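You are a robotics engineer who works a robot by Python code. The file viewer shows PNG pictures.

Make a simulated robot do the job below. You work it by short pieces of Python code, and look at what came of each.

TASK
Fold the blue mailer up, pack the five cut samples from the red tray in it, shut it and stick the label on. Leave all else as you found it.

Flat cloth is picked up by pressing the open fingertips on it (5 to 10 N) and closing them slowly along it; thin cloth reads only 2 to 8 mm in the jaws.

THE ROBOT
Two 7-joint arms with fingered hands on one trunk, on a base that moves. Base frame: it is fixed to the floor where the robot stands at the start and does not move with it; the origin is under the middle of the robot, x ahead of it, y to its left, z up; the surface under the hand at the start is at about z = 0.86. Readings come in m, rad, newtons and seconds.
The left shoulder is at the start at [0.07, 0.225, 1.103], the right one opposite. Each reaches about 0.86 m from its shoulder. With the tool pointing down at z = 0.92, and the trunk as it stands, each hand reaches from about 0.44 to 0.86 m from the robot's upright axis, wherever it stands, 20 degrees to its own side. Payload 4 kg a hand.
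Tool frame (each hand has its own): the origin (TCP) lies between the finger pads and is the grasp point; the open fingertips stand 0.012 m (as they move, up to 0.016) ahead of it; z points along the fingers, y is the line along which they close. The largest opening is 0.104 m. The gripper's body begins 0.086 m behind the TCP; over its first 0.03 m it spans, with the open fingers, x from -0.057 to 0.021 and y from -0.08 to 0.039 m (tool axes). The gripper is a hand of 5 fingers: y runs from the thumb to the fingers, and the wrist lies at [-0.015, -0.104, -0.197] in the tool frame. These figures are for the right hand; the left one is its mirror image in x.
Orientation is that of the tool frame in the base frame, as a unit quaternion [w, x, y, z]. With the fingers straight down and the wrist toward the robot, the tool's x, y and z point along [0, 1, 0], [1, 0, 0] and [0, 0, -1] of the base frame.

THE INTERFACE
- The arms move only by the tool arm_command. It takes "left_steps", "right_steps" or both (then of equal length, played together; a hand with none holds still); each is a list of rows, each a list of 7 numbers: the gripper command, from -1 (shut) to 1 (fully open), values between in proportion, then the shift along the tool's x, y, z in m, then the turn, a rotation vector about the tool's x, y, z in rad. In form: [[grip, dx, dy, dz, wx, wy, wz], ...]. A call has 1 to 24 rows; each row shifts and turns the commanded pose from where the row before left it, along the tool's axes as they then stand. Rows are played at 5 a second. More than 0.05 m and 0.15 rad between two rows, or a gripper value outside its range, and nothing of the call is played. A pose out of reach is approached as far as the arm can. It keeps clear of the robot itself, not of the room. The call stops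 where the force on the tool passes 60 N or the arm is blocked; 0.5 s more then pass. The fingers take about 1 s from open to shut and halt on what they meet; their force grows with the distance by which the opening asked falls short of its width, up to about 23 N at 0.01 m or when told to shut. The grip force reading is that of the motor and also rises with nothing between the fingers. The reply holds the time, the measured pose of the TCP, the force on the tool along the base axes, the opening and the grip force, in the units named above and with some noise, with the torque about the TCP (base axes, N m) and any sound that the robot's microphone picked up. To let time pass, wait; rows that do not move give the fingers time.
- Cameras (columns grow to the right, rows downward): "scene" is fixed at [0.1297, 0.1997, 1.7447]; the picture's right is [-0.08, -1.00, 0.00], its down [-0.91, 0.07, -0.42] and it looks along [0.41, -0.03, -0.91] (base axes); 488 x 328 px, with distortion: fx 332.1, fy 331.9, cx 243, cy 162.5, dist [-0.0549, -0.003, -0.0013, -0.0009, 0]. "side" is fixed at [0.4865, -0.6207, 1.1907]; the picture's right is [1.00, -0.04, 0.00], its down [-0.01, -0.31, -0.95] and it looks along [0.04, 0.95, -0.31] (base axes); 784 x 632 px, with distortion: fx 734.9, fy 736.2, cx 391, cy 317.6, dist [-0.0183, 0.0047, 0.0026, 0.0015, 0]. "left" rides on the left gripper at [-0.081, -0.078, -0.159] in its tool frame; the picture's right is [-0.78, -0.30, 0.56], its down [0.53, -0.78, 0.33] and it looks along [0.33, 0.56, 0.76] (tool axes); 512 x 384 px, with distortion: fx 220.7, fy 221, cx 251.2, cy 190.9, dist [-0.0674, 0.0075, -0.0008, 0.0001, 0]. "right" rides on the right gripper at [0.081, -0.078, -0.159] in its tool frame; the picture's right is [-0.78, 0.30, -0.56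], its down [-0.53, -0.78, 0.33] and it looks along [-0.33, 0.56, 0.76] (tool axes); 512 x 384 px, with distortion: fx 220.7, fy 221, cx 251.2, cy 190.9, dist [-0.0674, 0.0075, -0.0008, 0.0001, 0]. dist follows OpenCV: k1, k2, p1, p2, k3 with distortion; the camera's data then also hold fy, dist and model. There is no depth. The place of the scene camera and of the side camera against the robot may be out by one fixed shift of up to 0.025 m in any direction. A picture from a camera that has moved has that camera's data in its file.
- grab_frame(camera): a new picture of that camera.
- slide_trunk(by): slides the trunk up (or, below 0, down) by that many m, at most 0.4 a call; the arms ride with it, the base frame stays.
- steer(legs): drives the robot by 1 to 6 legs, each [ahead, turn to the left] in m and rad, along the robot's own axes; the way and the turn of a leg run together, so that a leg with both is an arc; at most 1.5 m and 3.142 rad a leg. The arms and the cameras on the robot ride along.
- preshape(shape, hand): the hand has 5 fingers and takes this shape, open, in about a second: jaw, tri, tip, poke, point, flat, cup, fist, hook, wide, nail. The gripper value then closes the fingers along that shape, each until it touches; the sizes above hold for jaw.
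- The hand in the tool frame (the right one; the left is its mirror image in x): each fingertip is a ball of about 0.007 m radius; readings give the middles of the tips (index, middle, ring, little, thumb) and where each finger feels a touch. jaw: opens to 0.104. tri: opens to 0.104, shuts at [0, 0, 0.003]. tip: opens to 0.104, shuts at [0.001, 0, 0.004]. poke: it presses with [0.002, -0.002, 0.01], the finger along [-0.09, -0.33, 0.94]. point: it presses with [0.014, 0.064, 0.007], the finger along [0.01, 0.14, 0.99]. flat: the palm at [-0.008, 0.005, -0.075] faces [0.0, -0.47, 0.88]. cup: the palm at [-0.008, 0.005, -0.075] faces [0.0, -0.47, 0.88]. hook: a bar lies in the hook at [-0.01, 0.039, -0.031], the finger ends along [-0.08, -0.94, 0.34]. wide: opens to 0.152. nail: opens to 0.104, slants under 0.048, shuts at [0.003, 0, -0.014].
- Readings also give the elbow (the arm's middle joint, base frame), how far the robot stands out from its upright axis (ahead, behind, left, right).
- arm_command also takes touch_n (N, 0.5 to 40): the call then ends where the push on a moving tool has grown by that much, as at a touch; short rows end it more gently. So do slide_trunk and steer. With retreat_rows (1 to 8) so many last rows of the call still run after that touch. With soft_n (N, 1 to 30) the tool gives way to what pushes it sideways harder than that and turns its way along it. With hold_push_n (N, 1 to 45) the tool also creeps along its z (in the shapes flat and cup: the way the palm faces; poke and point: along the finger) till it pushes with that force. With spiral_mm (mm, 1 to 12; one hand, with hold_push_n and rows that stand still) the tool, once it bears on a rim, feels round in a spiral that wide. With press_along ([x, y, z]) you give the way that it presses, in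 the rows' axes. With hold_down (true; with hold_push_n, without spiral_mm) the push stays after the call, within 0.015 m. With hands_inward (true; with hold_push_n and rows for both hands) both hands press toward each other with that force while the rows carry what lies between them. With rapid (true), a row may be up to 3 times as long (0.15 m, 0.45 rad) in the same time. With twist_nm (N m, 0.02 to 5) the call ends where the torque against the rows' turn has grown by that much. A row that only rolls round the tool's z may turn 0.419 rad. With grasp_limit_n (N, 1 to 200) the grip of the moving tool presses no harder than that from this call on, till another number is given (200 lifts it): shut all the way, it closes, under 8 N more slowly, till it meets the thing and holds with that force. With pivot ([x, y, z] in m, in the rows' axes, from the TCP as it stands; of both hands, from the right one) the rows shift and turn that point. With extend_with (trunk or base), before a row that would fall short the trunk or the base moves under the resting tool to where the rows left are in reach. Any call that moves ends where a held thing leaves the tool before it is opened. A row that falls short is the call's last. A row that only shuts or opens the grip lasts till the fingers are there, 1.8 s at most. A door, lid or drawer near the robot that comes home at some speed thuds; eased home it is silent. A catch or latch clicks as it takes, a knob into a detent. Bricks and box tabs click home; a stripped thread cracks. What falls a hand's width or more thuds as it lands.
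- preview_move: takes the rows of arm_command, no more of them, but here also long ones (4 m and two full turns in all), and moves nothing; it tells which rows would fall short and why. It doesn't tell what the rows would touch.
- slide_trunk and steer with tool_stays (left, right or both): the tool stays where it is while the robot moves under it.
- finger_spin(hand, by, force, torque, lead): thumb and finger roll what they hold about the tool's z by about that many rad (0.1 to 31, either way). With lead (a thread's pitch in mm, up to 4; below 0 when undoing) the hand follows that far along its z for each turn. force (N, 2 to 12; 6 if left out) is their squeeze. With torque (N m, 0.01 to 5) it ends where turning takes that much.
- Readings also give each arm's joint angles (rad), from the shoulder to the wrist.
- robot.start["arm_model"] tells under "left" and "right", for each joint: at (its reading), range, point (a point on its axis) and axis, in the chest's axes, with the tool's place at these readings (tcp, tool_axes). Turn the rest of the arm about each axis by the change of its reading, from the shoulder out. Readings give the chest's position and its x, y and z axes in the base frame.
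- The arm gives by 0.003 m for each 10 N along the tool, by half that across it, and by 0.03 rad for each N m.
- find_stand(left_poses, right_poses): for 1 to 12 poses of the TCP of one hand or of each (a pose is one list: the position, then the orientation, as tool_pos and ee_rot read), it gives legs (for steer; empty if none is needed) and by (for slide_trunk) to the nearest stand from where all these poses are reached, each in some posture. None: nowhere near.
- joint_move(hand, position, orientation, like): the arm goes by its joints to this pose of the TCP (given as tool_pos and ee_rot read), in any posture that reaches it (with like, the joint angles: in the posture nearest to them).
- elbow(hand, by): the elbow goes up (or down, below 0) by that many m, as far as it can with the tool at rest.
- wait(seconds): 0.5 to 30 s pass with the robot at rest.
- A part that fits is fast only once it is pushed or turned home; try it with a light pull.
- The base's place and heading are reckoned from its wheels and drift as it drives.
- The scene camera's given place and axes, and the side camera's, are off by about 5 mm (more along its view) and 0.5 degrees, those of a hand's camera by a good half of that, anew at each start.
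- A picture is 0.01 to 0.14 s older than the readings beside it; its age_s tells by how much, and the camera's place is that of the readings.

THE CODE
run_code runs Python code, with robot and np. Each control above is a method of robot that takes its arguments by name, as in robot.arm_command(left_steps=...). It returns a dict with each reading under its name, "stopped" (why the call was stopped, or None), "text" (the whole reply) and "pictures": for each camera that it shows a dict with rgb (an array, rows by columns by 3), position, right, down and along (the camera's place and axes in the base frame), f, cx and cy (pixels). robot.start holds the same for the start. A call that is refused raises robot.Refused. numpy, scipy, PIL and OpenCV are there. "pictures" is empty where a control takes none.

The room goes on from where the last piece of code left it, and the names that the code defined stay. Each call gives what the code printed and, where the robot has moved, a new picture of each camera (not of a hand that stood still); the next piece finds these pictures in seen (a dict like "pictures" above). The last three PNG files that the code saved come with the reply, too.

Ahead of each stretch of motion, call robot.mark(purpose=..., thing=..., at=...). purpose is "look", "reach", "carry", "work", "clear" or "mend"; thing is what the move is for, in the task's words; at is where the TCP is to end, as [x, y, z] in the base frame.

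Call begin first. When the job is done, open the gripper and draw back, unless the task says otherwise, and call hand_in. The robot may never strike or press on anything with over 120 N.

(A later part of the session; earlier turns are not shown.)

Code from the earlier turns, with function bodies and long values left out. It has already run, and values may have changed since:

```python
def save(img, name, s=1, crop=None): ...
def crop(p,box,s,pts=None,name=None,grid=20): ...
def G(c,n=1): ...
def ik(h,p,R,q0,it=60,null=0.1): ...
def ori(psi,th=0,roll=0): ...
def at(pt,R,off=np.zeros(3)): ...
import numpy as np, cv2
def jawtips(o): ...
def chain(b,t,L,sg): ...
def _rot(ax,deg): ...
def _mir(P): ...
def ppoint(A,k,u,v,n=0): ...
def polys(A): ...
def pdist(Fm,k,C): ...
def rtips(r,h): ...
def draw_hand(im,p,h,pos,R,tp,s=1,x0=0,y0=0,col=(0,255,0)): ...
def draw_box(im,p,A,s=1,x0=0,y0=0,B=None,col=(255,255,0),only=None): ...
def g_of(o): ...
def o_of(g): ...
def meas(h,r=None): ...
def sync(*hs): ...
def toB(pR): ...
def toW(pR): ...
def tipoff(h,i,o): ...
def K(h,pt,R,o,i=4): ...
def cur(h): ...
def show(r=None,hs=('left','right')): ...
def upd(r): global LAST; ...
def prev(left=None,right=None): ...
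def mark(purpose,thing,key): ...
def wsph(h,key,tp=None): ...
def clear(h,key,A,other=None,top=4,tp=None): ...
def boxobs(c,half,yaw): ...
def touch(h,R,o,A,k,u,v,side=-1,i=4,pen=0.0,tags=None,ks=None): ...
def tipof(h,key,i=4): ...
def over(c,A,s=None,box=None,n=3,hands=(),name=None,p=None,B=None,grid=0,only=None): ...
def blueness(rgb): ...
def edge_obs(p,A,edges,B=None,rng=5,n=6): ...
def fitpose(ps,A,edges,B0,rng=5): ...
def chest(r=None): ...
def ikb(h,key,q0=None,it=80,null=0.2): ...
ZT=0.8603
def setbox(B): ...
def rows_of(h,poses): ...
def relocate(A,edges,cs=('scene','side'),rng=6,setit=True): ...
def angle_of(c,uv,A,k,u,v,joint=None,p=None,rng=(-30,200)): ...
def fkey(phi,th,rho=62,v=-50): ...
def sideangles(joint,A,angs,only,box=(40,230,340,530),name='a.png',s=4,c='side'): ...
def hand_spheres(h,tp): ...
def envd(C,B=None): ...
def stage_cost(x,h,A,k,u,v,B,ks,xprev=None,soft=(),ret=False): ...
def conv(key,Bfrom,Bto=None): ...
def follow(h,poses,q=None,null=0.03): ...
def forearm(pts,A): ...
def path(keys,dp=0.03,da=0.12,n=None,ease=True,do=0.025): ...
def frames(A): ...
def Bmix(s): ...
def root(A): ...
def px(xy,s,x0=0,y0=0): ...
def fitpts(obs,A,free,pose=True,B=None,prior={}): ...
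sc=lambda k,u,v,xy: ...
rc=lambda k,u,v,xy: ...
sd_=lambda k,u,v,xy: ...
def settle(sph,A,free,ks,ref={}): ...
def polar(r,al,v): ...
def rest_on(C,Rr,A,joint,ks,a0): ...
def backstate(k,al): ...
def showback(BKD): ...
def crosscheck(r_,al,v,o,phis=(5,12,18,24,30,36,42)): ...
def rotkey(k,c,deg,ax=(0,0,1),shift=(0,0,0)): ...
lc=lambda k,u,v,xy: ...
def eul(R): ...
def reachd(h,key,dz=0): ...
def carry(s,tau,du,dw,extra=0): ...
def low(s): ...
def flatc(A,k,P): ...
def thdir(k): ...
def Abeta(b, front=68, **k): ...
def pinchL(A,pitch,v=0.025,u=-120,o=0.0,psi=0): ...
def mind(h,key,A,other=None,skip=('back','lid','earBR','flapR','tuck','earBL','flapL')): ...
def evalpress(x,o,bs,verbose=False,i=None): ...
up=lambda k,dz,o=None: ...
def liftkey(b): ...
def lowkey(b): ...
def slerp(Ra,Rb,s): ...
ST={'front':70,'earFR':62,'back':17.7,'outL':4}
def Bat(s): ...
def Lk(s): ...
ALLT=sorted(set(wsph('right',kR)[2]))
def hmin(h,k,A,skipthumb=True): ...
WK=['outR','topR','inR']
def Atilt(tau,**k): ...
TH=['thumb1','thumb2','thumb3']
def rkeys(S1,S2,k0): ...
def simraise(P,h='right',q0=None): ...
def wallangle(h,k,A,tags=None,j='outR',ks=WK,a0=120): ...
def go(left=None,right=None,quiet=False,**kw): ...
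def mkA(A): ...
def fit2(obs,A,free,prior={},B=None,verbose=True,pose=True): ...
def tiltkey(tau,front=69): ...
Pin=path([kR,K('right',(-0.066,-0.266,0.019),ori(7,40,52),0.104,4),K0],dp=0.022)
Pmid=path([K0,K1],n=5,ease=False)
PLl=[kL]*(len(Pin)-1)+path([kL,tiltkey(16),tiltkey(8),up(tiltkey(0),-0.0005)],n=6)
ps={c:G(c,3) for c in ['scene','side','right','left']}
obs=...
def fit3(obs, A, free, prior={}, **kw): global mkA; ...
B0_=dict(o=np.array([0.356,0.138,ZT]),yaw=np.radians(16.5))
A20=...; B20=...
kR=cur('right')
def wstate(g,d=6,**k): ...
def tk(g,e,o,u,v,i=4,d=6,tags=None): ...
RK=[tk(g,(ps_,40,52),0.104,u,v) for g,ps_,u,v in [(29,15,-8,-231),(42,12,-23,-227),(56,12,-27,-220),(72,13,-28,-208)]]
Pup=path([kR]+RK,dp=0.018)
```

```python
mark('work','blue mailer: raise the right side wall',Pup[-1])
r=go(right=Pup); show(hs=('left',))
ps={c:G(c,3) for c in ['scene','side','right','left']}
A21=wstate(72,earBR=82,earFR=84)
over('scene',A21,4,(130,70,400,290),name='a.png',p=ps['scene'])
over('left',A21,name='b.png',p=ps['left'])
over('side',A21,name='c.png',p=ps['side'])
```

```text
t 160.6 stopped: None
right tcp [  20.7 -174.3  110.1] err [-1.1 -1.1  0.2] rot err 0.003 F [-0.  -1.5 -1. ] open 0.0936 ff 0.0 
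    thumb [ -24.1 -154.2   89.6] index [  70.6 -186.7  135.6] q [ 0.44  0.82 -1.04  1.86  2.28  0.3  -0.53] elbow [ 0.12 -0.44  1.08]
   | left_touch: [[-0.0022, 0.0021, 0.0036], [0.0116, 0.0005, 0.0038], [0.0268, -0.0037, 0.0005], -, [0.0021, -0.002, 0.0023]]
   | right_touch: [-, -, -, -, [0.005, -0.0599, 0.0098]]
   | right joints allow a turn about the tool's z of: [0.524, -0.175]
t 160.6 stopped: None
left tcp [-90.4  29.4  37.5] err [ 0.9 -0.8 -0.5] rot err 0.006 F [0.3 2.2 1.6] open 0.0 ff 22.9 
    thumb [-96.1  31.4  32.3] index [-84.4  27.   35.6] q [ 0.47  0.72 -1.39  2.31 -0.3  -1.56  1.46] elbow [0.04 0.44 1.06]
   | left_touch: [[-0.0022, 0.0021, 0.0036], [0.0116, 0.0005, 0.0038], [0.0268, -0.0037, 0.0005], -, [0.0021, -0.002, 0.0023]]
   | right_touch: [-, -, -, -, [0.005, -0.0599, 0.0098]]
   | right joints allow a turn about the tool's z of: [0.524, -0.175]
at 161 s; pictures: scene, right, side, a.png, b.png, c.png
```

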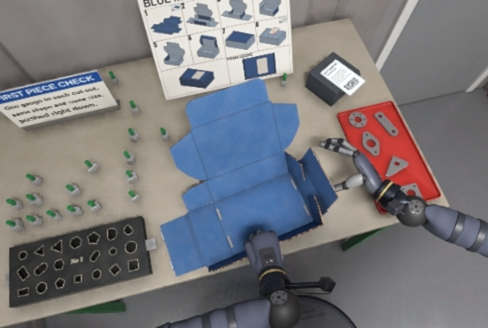

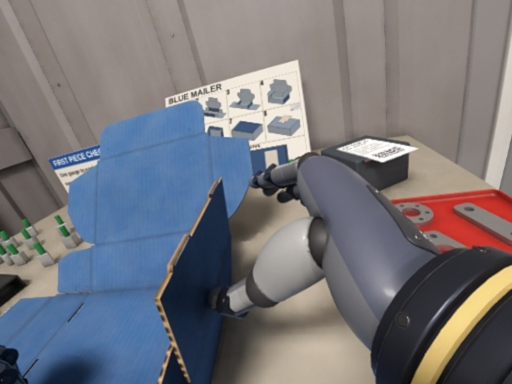

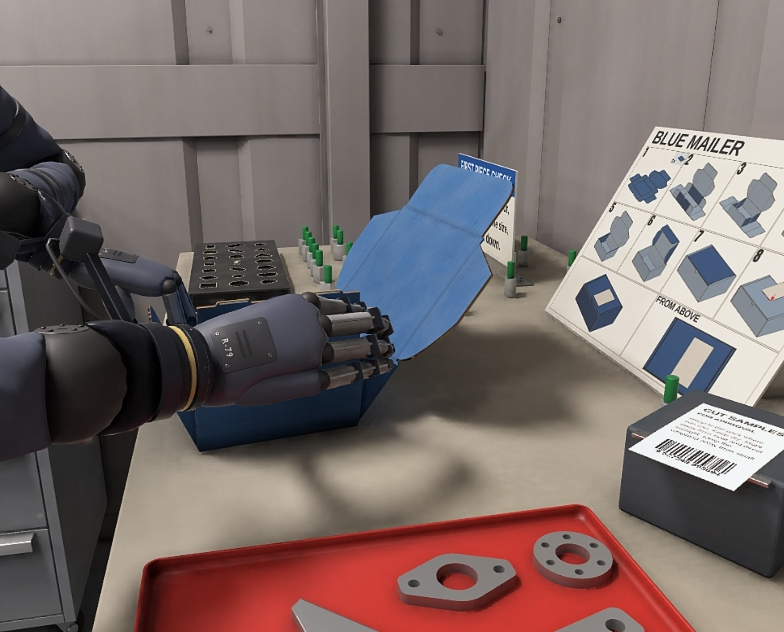

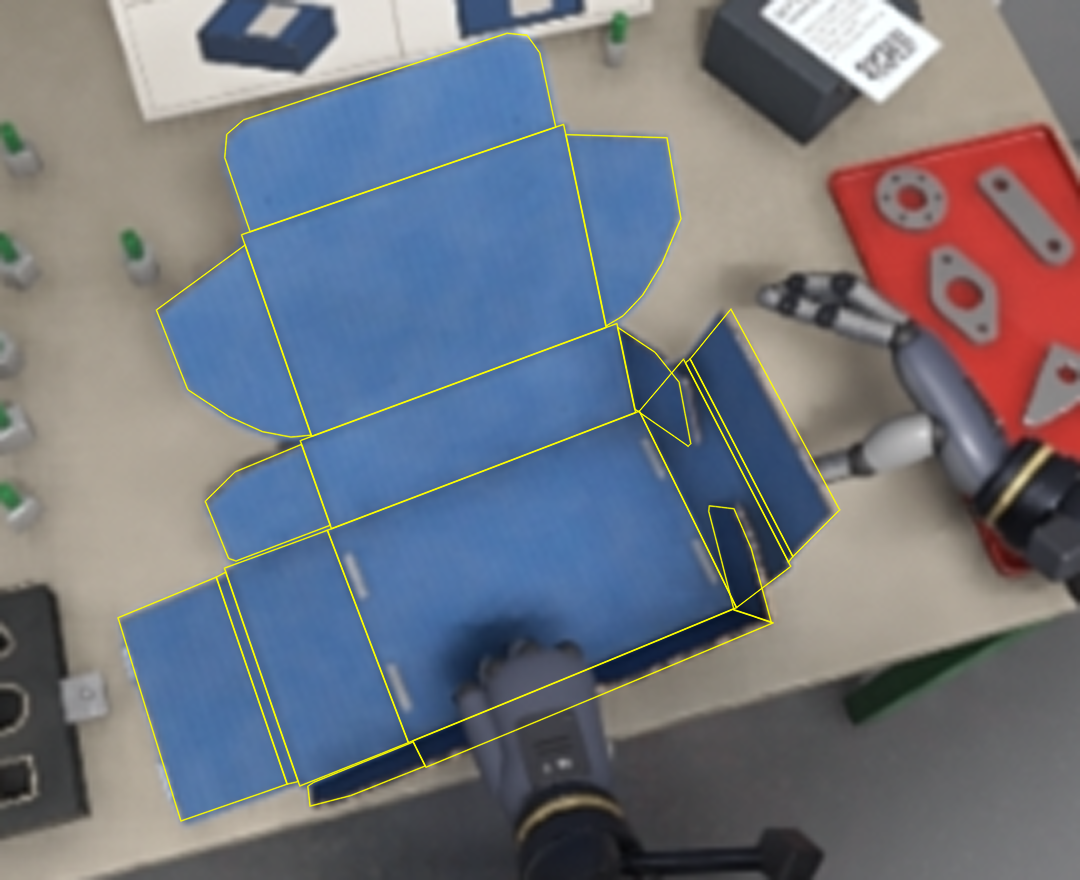

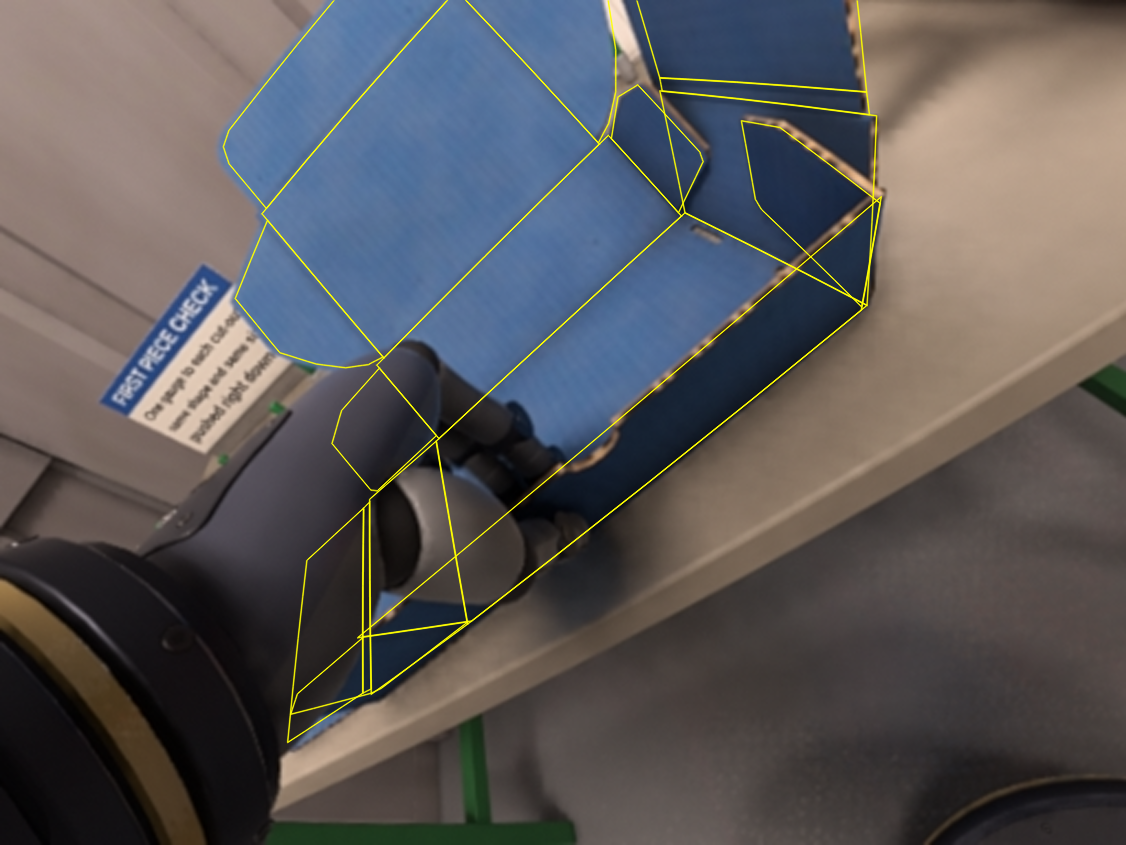

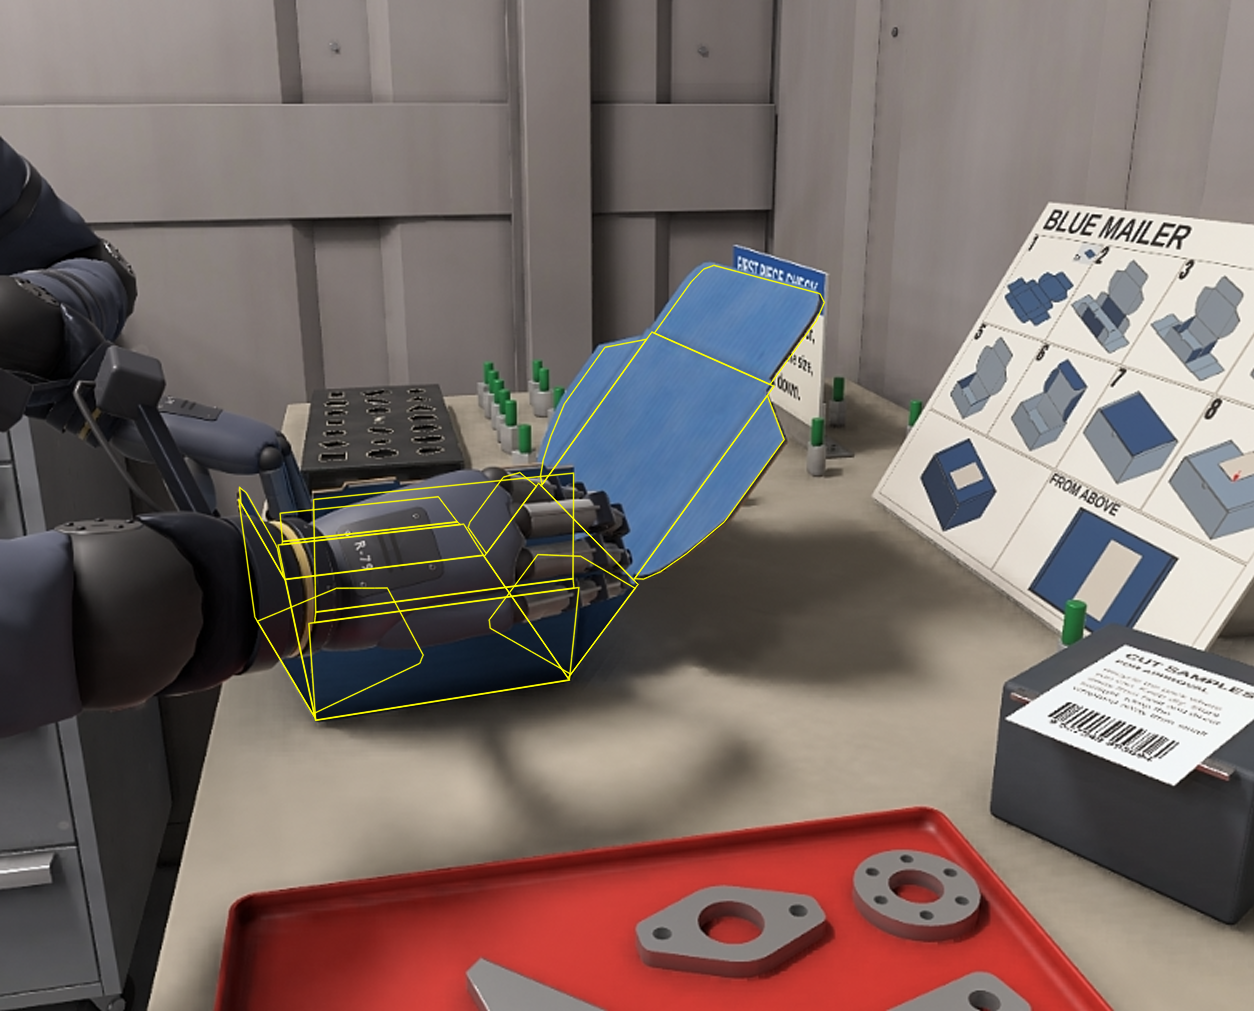

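```python
kR=cur('right'); ST.update(earBR=90,earFR=90)
RK2=[tk(79,(17,37,46),0.088,-30,-207),tk(84,(25,33,38),0.072,-33,-210),tk(87,(41,29,26),0.064,18,-246,1,d=8),tk(90,(57,26,15),0.064,-2,-250,1,d=12),tk(90,(70,24,7),0.064,-12,-250,1,d=28),tk(90,(80,21,3),0.068,-15,-249,1,d=50)]
P2=path([kR]+RK2,dp=0.018,da=0.11); print(len(P2))
F=follow('right',P2)
def wallstate(h,k,tags=None,gmax=90,s='R'):
    ks=['out'+s,'top'+s,'in'+s]; C,Rr,T=wsph(h,k); m=np.ones(len(T),bool) if tags is None else np.isin(T,tags)
    def st(x): 
        g=min(x,gmax); d=6+max(0,x-gmax); return {**ST,'out'+s:g,'top'+s:d/2,'in'+s:d/2}
    x=gmax+110
    for i in range(600):
        Fm=frames(st(x)); D=np.min([pdist(Fm,kk,C[m])[0]-Rr[m] for kk in ks],0)
        if D.min()<0.0002 or x<0: break
        x-=max(0.1,np.degrees(D.min()/0.17))
    j=D.argmin(); A=st(x); return A,T[m][j],flatc(A,'in'+s,C[m][j])[0]
for k,(q,e,pts) in zip(P2,F):
    A,t,c=wallstate('right',k); print('g %.0f d %.0f'%(A['outR'],2*A['inR']),t,np.round(c*1e3),eul(k[1]),round(k[2],3),'thumb',np.round(tipof('right',k)*1e3),np.round(q[4:],2),'%.0f %s'%(forearm(pts,A)[0]*1e3,forearm(pts,A)[1]))
prev(right=P2)
```

```text
16
g 75 d 6 thumb3 [ -34. -203.   -1.] [14.3 38.9 49.9] 0.098 thumb [ -29. -149.   86.] [ 2.32  0.31 -0.56] 103 obst
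g 79 d 6 thumb3 [ -34. -203.   -1.] [17.2 36.9 45.8] 0.088 thumb [ -30. -143.   88.] [ 2.39  0.31 -0.62] 113 obst
g 83 d 6 thumb3 [ -35. -203.   -1.] [20.5 35.  42.1] 0.079 thumb [ -31. -137.   90.] [ 2.44  0.29 -0.66] 123 obst
g 88 d 6 index3 [  50. -249.   -1.] [24.3 33.3 38.6] 0.073 thumb [ -32. -135.   93.] [ 2.46  0.25 -0.67] 132 obst
g 89 d 6 index3 [  40. -249.   -1.] [28.5 31.9 35.2] 0.069 thumb [ -37. -141.   95.] [ 2.43  0.18 -0.65] 142 obst
g 89 d 6 index3 [  29. -250.   -1.] [32.9 30.8 31.8] 0.066 thumb [ -42. -151.   98.] [ 2.36  0.08 -0.62] 153 obst
g 88 d 6 index3 [  17. -252.   -1.] [37.5 29.8 28.5] 0.064 thumb [ -48. -160.  101.] [ 2.27 -0.02 -0.6 ] 163 obst
g 88 d 6 index3 [   8. -253.   -1.] [42.2 28.8 25.2] 0.064 thumb [ -52. -166.  104.] [ 2.2  -0.13 -0.6 ] 172 obst
g 90 d 6 index3 [  -0. -253.   -1.] [46.9 27.8 21.9] 0.064 thumb [ -55. -169.  105.] [ 2.15 -0.24 -0.63] 180 obst
g 90 d 9 index3 [  -8. -254.   -1.] [51.7 26.9 18.5] 0.064 thumb [ -57. -172.  107.] [ 2.12 -0.34 -0.68] 187 obst
g 90 d 12 index3 [ -15. -254.   -1.] [56.6 26.1 15.3] 0.064 thumb [ -57. -174.  107.] [ 2.11 -0.43 -0.75] 193 obst
g 90 d 17 index3 [ -21. -254.   -1.] [61.6 25.4 12. ] 0.064 thumb [ -55. -174.  107.] [ 2.09 -0.52 -0.83] 198 obst
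g 90 d 23 index3 [ -26. -254.   -1.] [66.6 24.7  8.8] 0.064 thumb [ -52. -171.  106.] [ 2.08 -0.6  -0.9 ] 201 obst
g 90 d 31 index3 [ -30. -254.   -1.] [71.9 23.5  6.1] 0.064 thumb [ -49. -167.  105.] [ 2.07 -0.68 -0.97] 204 obst
g 90 d 43 index3 [ -33. -254.   -1.] [77.3 21.9  3.9] 0.066 thumb [ -44. -162.   99.] [ 2.05 -0.76 -1.03] 204 obst
g 90 d 50 index3 [ -34. -254.   -1.] [80. 21.  3.] 0.068 thumb [ -41. -158.   96.] [ 2.04 -0.81 -1.06] 203 obst
every row is in reach
right fingertips at the last pose, as now bent (base frame): [[0.352, 0.066, 0.992], [0.369, 0.07, 0.991], [0.386, 0.071, 0.994], [0.403, 0.064, 1.01], [0.368, -0.036, 0.953]]
at 163 s; pictures: scene, side
```

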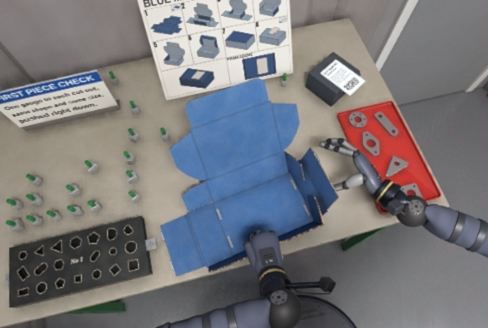

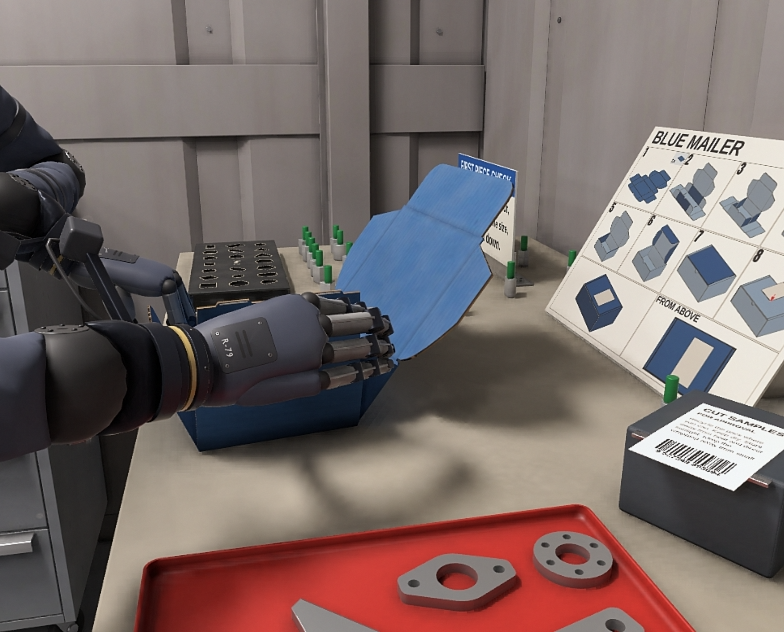

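```python
kL=cur('left'); UPL=(np.array([-0.0782,kL[0][1],0.0385]),ori(-10,-2),0.0)
PLu=path([kL,((kL[0]+UPL[0])/2+[0,0,0.0008],slerp(kL[1],UPL[1],0.5),0.0),UPL],n=4)
mark('work','blue mailer: hold the front wall upright',UPL)
r=go(left=PLu,quiet=True)
r=go(left=[UPL]*3,hold_push_n=10,hold_down=True)
mark('work','blue mailer: roll the right inner wall over',P2[-1])
r=go(right=P2); show(hs=('left',))
ps={c:G(c,3) for c in ['scene','side','right','left']}
ST['front']=88; A22=wstate(90,50,earBR=100)
over('scene',A22,4,(130,70,400,290),name='a.png',p=ps['scene'])
over('left',A22,name='b.png',p=ps['left'])
over('side',A22,name='c.png',p=ps['side'])
```

```text
t 165.7 stopped: None
left tcp [-78.2  29.4  40. ] err [ 0.1 -0.9  5.2] rot err 0.005 F [-1.3  1.9 10.1] open 0.0 ff 22.6 
    thumb [-84.8  30.6  37.1] index [-72.5  23.   36.7] q [ 0.58  0.7  -1.25  2.25  0.18 -1.57  1.35] elbow [0.07 0.44 1.07]
   | left_mean force: [-1.58, 1.68, 8.67]
   | left_still pressing with: 10
   | left_touch: [[-0.0059, 0.0033, 0.0042], [0.0093, 0.0006, 0.004], [0.0271, -0.0041, -0.0004], -, [0.0003, -0.0022, 0.0033]]
   | right_mean force: [0.45, -1.01, -0.52]
   | right_touch: [-, -, -, -, [0.0046, -0.0603, 0.0077]]
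   | left joints allow a turn about the tool's z of: [4.538, -0.524]
t 169.3 stopped: None
right tcp [ -33.8 -122.8  115.6] err [-0.5 -1.3  2.9] rot err 0.011 F [ 0.3 -2.5  0.6] open 0.0672 ff 0.2 
    thumb [ -40.9 -160.3   97.2] index [-31.7 -82.6 127.8] q [ 1.2   0.74 -1.58  1.66  2.25 -0.69 -1.18] elbow [ 0.25 -0.4   1.19]
   | left_still pressing with: 10
   | left_touch: [[-0.006, 0.0033, 0.0038], [0.0094, -0.0001, 0.0041], [0.0251, -0.0038, -0.0002], -, [0.0005, -0.0016, 0.0028]]
   | right_touch: [[0.0099, 0.0438, 0.012], -, -, -, -]
   | right joints allow a turn about the tool's z of: [0.524, -2.443]
t 169.3 stopped: None
left tcp [-78.1  29.3  39.9] err [ 0.2 -1.   5.1] rot err 0.005 F [-1.1  2.5 10.5] open 0.0 ff 22.9 
    thumb [-84.7  30.5  37. ] index [-72.7  23.4  35.7] q [ 0.58  0.7  -1.25  2.25  0.17 -1.57  1.35] elbow [0.07 0.44 1.07]
   | left_still pressing with: 10
   | left_touch: [[-0.006, 0.0033, 0.0038], [0.0094, -0.0001, 0.0041], [0.0251, -0.0038, -0.0002], -, [0.0005, -0.0016, 0.0028]]
   | right_touch: [[0.0099, 0.0438, 0.012], -, -, -, -]
   | right joints allow a turn about the tool's z of: [0.524, -2.443]
at 169 s; pictures: scene, right, left, side, a.png, b.png, c.png
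```

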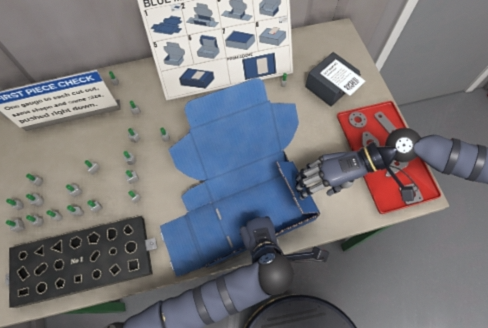

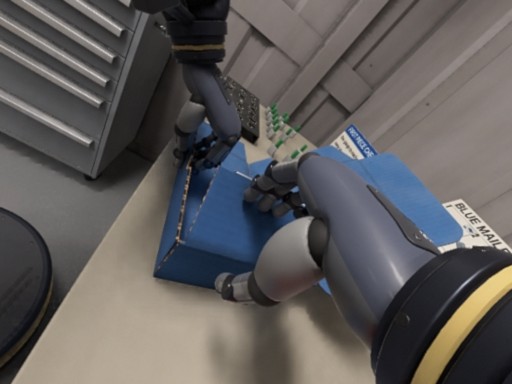

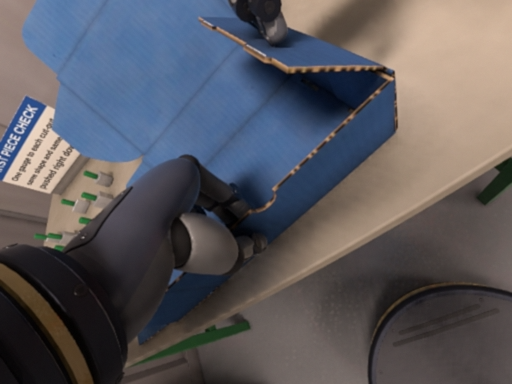

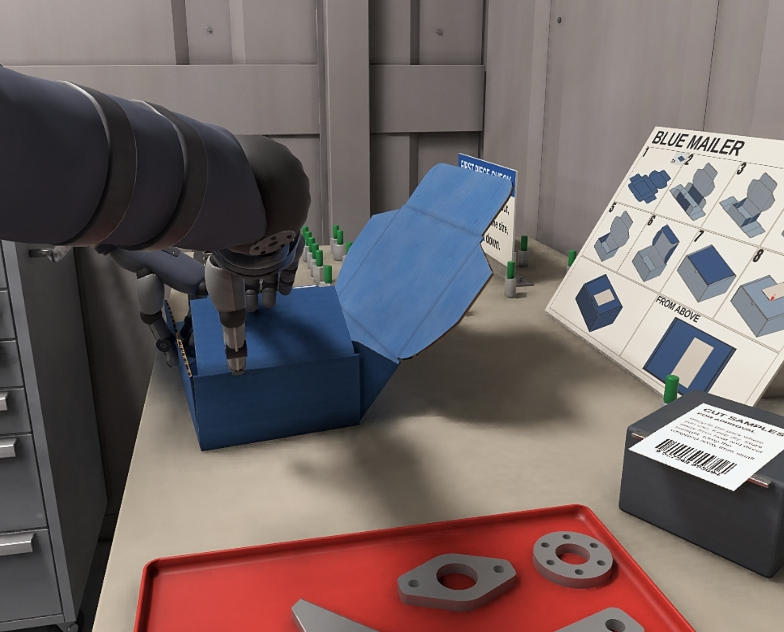

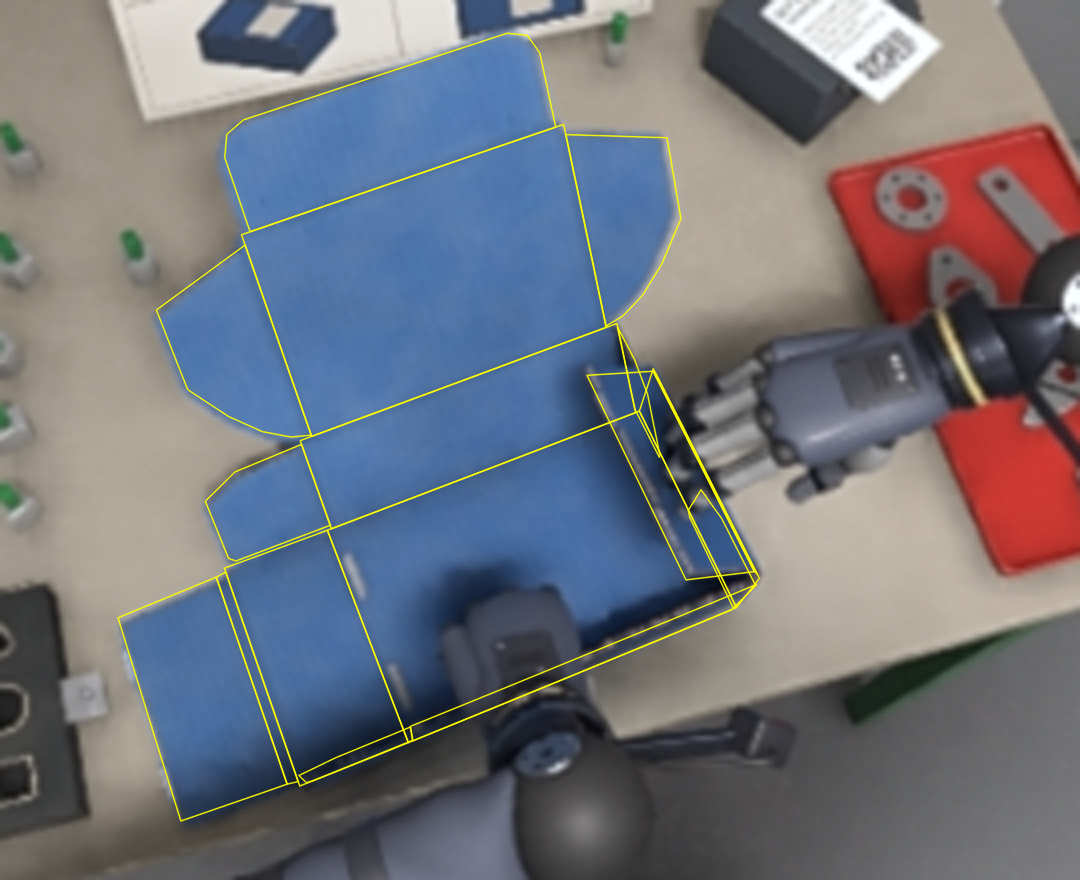

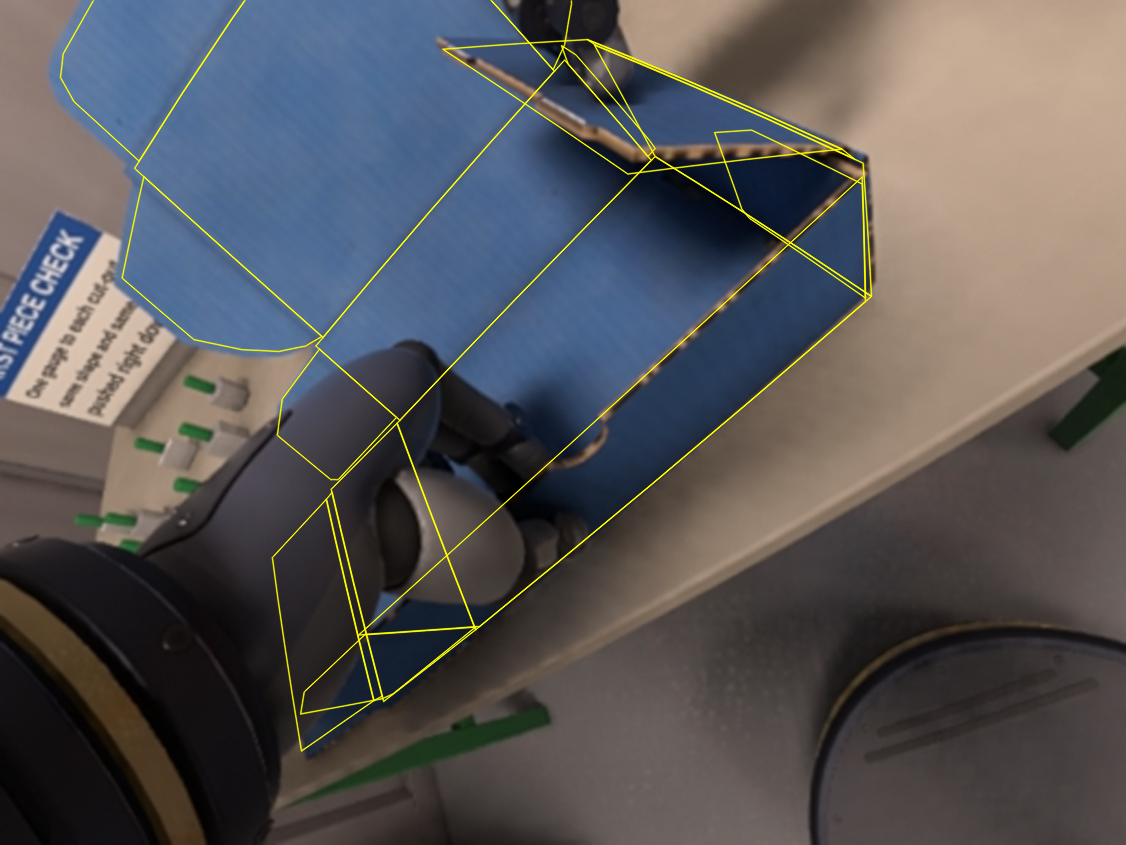

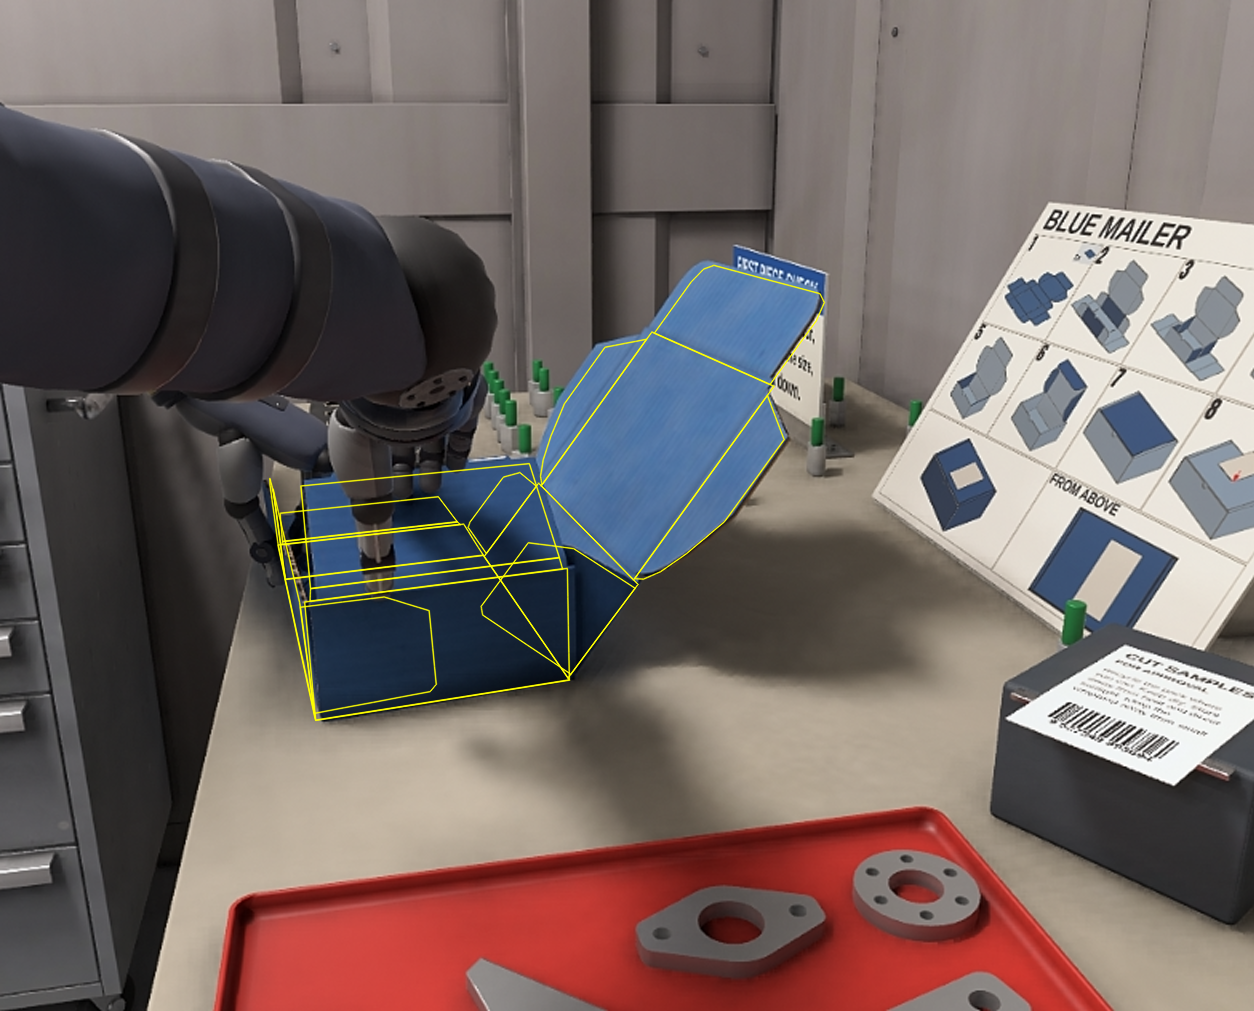

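```python
kR=cur('right')
RK3=[tk(90,(84,17,1),0.072,-14,-247,1,d=68),tk(89,(88,12,0),0.076,-12,-245,1,d=86)]
P3=path([kR]+RK3,dp=0.012,da=0.11); print(len(P3))
for k in P3:
    A,t,c=wallstate('right',k); print('g %.0f d %.0f'%(A['outR'],2*A['inR']),t,np.round(c*1e3),'middle',np.round(tipof('right',k,1)*1e3),'thumb',np.round(tipof('right',k)*1e3),clear('right',k,A,toB(meas('left'))+(0.0,),top=5))
mark('work','blue mailer: roll the right inner wall over',P3[-1])
r=go(right=P3); show(hs=('left',))
ps={c:G(c,3) for c in ['scene','side','right','left']}
A23=wstate(89,85,earBR=118)
over('scene',A23,4,(130,70,400,290),name='a.png',p=ps['scene'])
over('left',A23,name='b.png',p=ps['left'])
over('side',A23,3,(120,200,520,500),name='c.png',p=ps['side'])
```

```text
3
g 90 d 61 middle3 [ -17. -249.   -1.] middle [-15. -77. 115.] thumb [ -37. -155.   90.] inR/middle3 0 inR/middle2 15 topR/thumb3 31 outR/thumb3 32 earFR/thumb3 36
g 90 d 73 middle3 [ -17. -248.   -1.] middle [-14. -72. 106.] thumb [ -32. -156.   84.] inR/middle3 0 inR/middle2 17 outR/thumb3 30 topR/thumb3 30 earFR/thumb3 34
g 90 d 85 middle3 [ -15. -248.   -1.] middle [-12. -70.  95.] thumb [ -26. -158.   78.] inR/middle3 0 inR/middle2 17 outR/thumb3 31 topR/thumb3 32 earFR/thumb3 35
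t 170.4 stopped: None
right tcp [ -25.4 -115.1   95.2] err [-0.9 -0.9  5.6] rot err 0.013 F [-2.2 -1.8  6.9] open 0.0773 ff 0.1 
    thumb [ -27.5 -158.8   81.8] index [-31.3 -66.6 102.2] q [ 1.3   0.62 -1.68  1.57  2.16 -0.78 -1.19] elbow [ 0.27 -0.37  1.21]
   | left_still pressing with: 10
   | left_touch: [[-0.006, 0.0031, 0.0046], [0.0093, -0.0009, 0.0044], [0.0264, -0.0038, 0.0], -, [0.0014, -0.0018, 0.0026]]
   | right_touch: [[0.0106, 0.0547, 0.0098], [-0.0071, 0.045, 0.0106], -, -, -]
   | right joints allow a turn about the tool's z of: [0.349, -2.269]
t 170.4 stopped: None
left tcp [-78.3  29.3  40. ] err [ 0.  -0.9  5.2] rot err 0.007 F [1.1 2.3 8.6] open 0.0 ff 23.5 
    thumb [-84.9  30.6  37.1] index [-72.9  23.5  35.8] q [ 0.59  0.7  -1.25  2.25  0.18 -1.57  1.34] elbow [0.07 0.44 1.07]
   | left_still pressing with: 10
   | left_touch: [[-0.006, 0.0031, 0.0046], [0.0093, -0.0009, 0.0044], [0.0264, -0.0038, 0.0], -, [0.0014, -0.0018, 0.0026]]
   | right_touch: [[0.0106, 0.0547, 0.0098], [-0.0071, 0.045, 0.0106], -, -, -]
   | right joints allow a turn about the tool's z of: [0.349, -2.269]
at 170 s; pictures: scene, right, side, a.png, b.png, c.png
```

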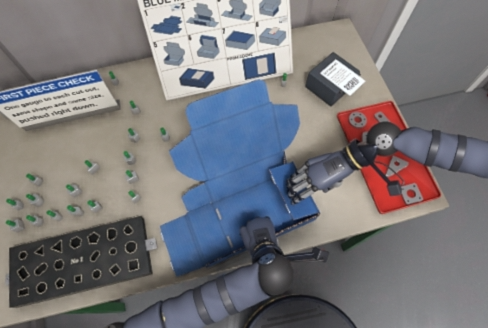

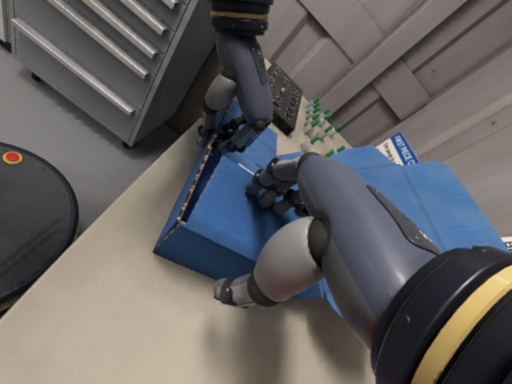

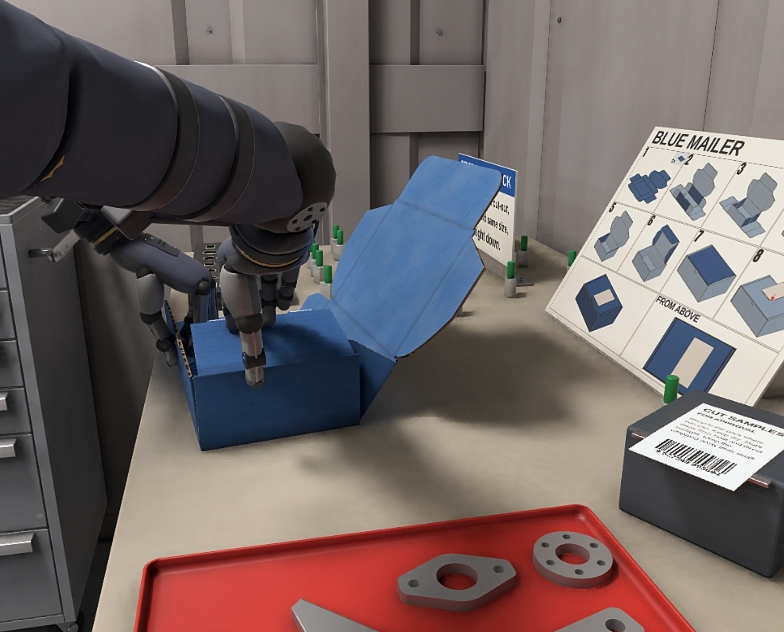

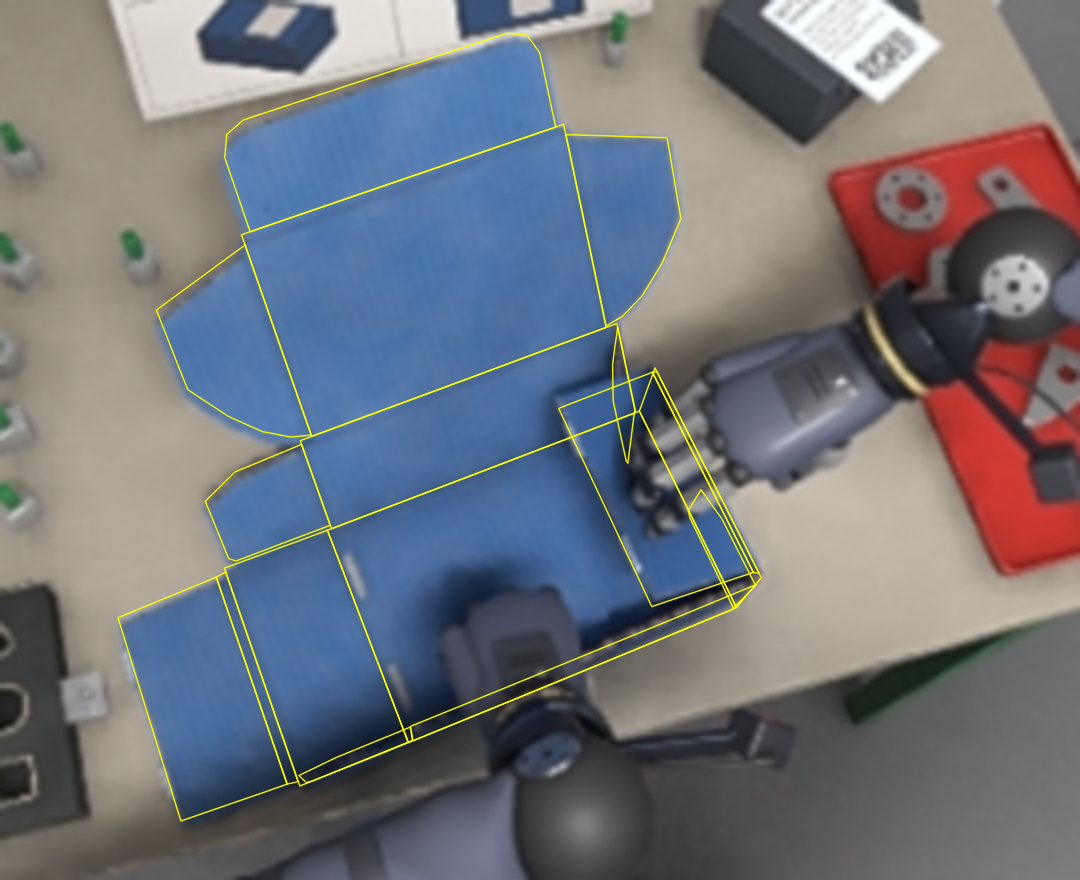

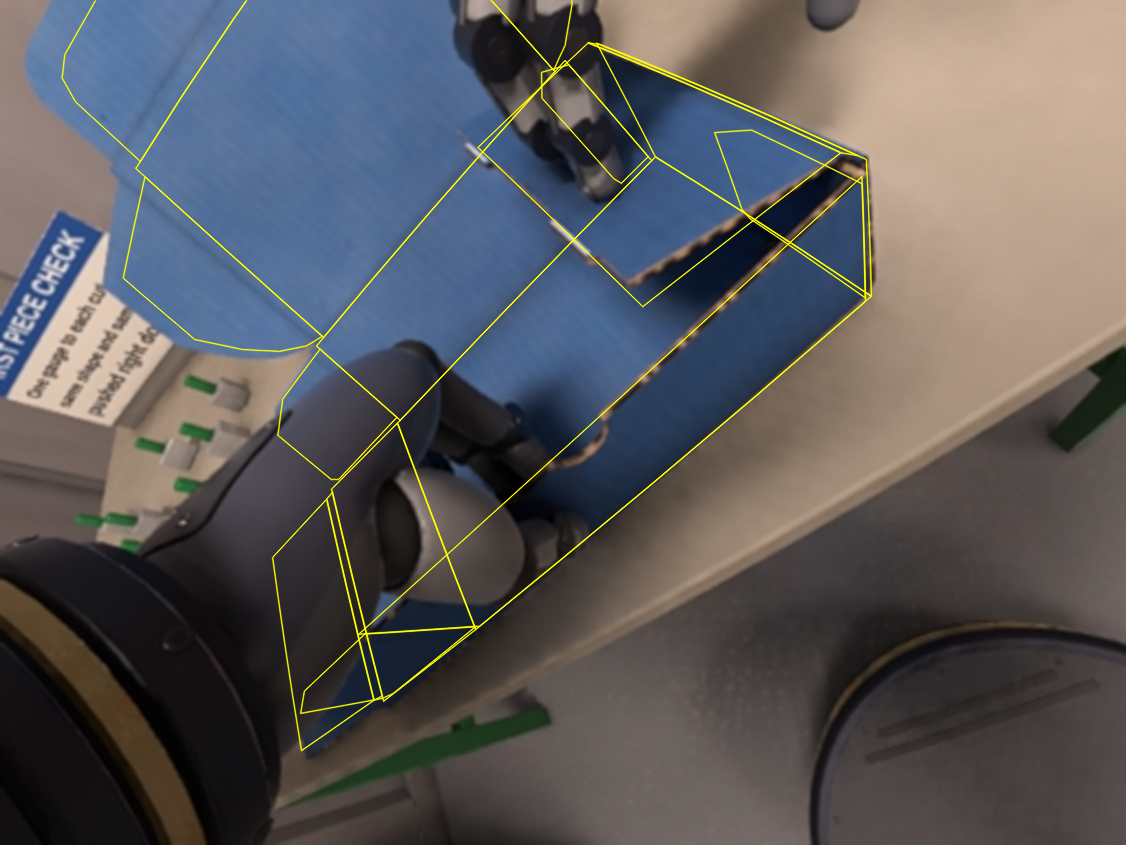

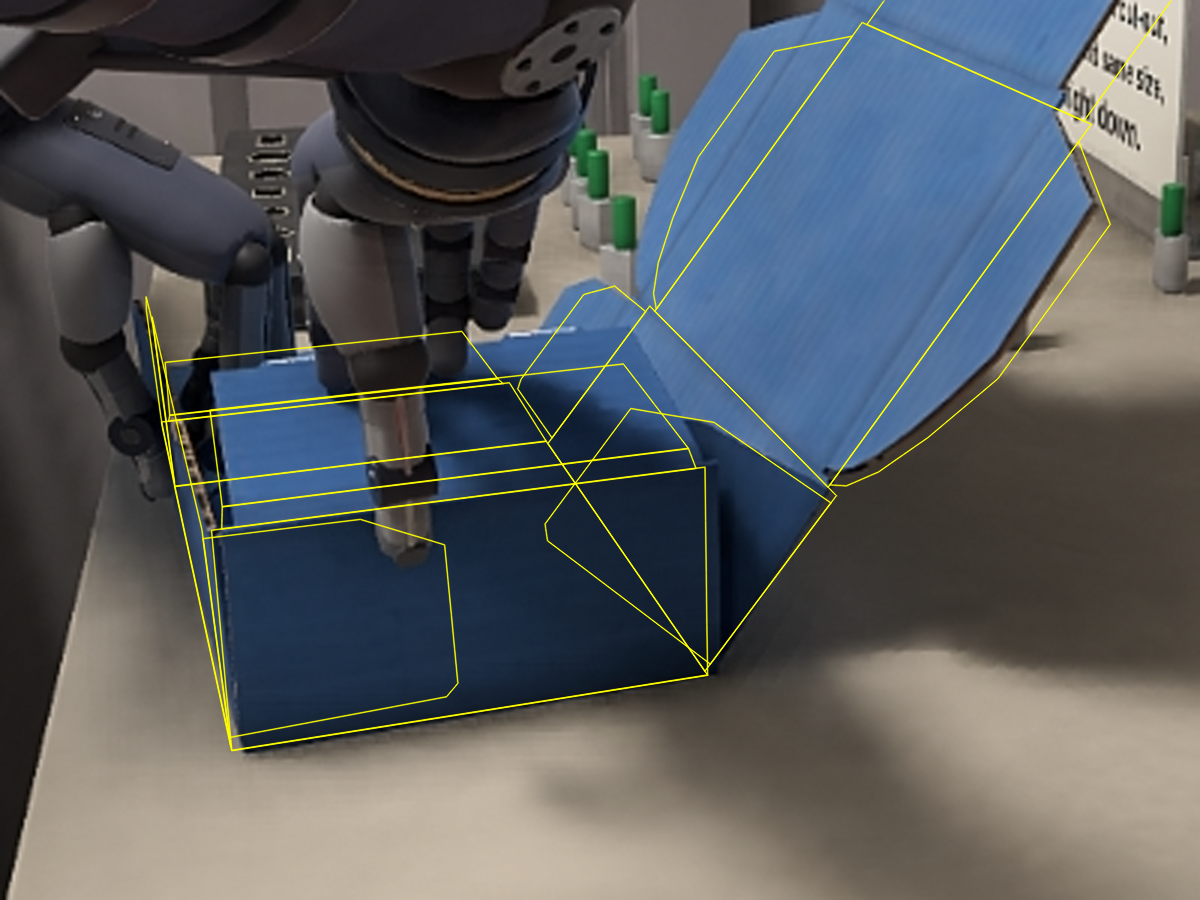

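```python
p1=ps['side']; r=upd(robot.wait(seconds=1.5)); show(); p2=G('side',2)
box=(380,130,540,330)
im=np.hstack([crop(p,box,3,grid=20) for p in (p1,p2)]); save(im,'a.png')
```

```text
t 171.9 stopped: None
left tcp [-78.3  29.2  40. ] err [-0.  -1.   5.2] rot err 0.003 F [-0.   1.7 10.2] open 0.0 ff 22.6 
    thumb [-84.9  30.5  37.1] index [-72.9  23.4  35.8] q [ 0.59  0.7  -1.25  2.25  0.18 -1.58  1.34] elbow [0.07 0.44 1.07]
right tcp [ -25.  -114.9   95.7] err [-0.5 -0.7  6.1] rot err 0.015 F [-2.2 -1.8  8.3] open 0.0765 ff 0.1 
    thumb [ -27.2 -158.5   82.3] index [-28.6 -70.4 102.3] q [ 1.3   0.62 -1.68  1.57  2.16 -0.78 -1.19] elbow [ 0.27 -0.37  1.21]
   | left_mean force: [0.39, 1.92, 9.47]
   | left_still pressing with: 10
   | left_touch: [[-0.0065, 0.0034, 0.0038], [0.0091, 0.0001, 0.0038], [0.0267, -0.0041, -0.0008], -, [0.0006, -0.0017, 0.0018]]
   | right_mean force: [-1.82, -2.49, 7.57]
   | right_touch: [[0.0102, 0.0489, 0.0112], [-0.0077, 0.0455, 0.0131], -, -, -]
at 172 s; pictures: scene, side, a.png
```

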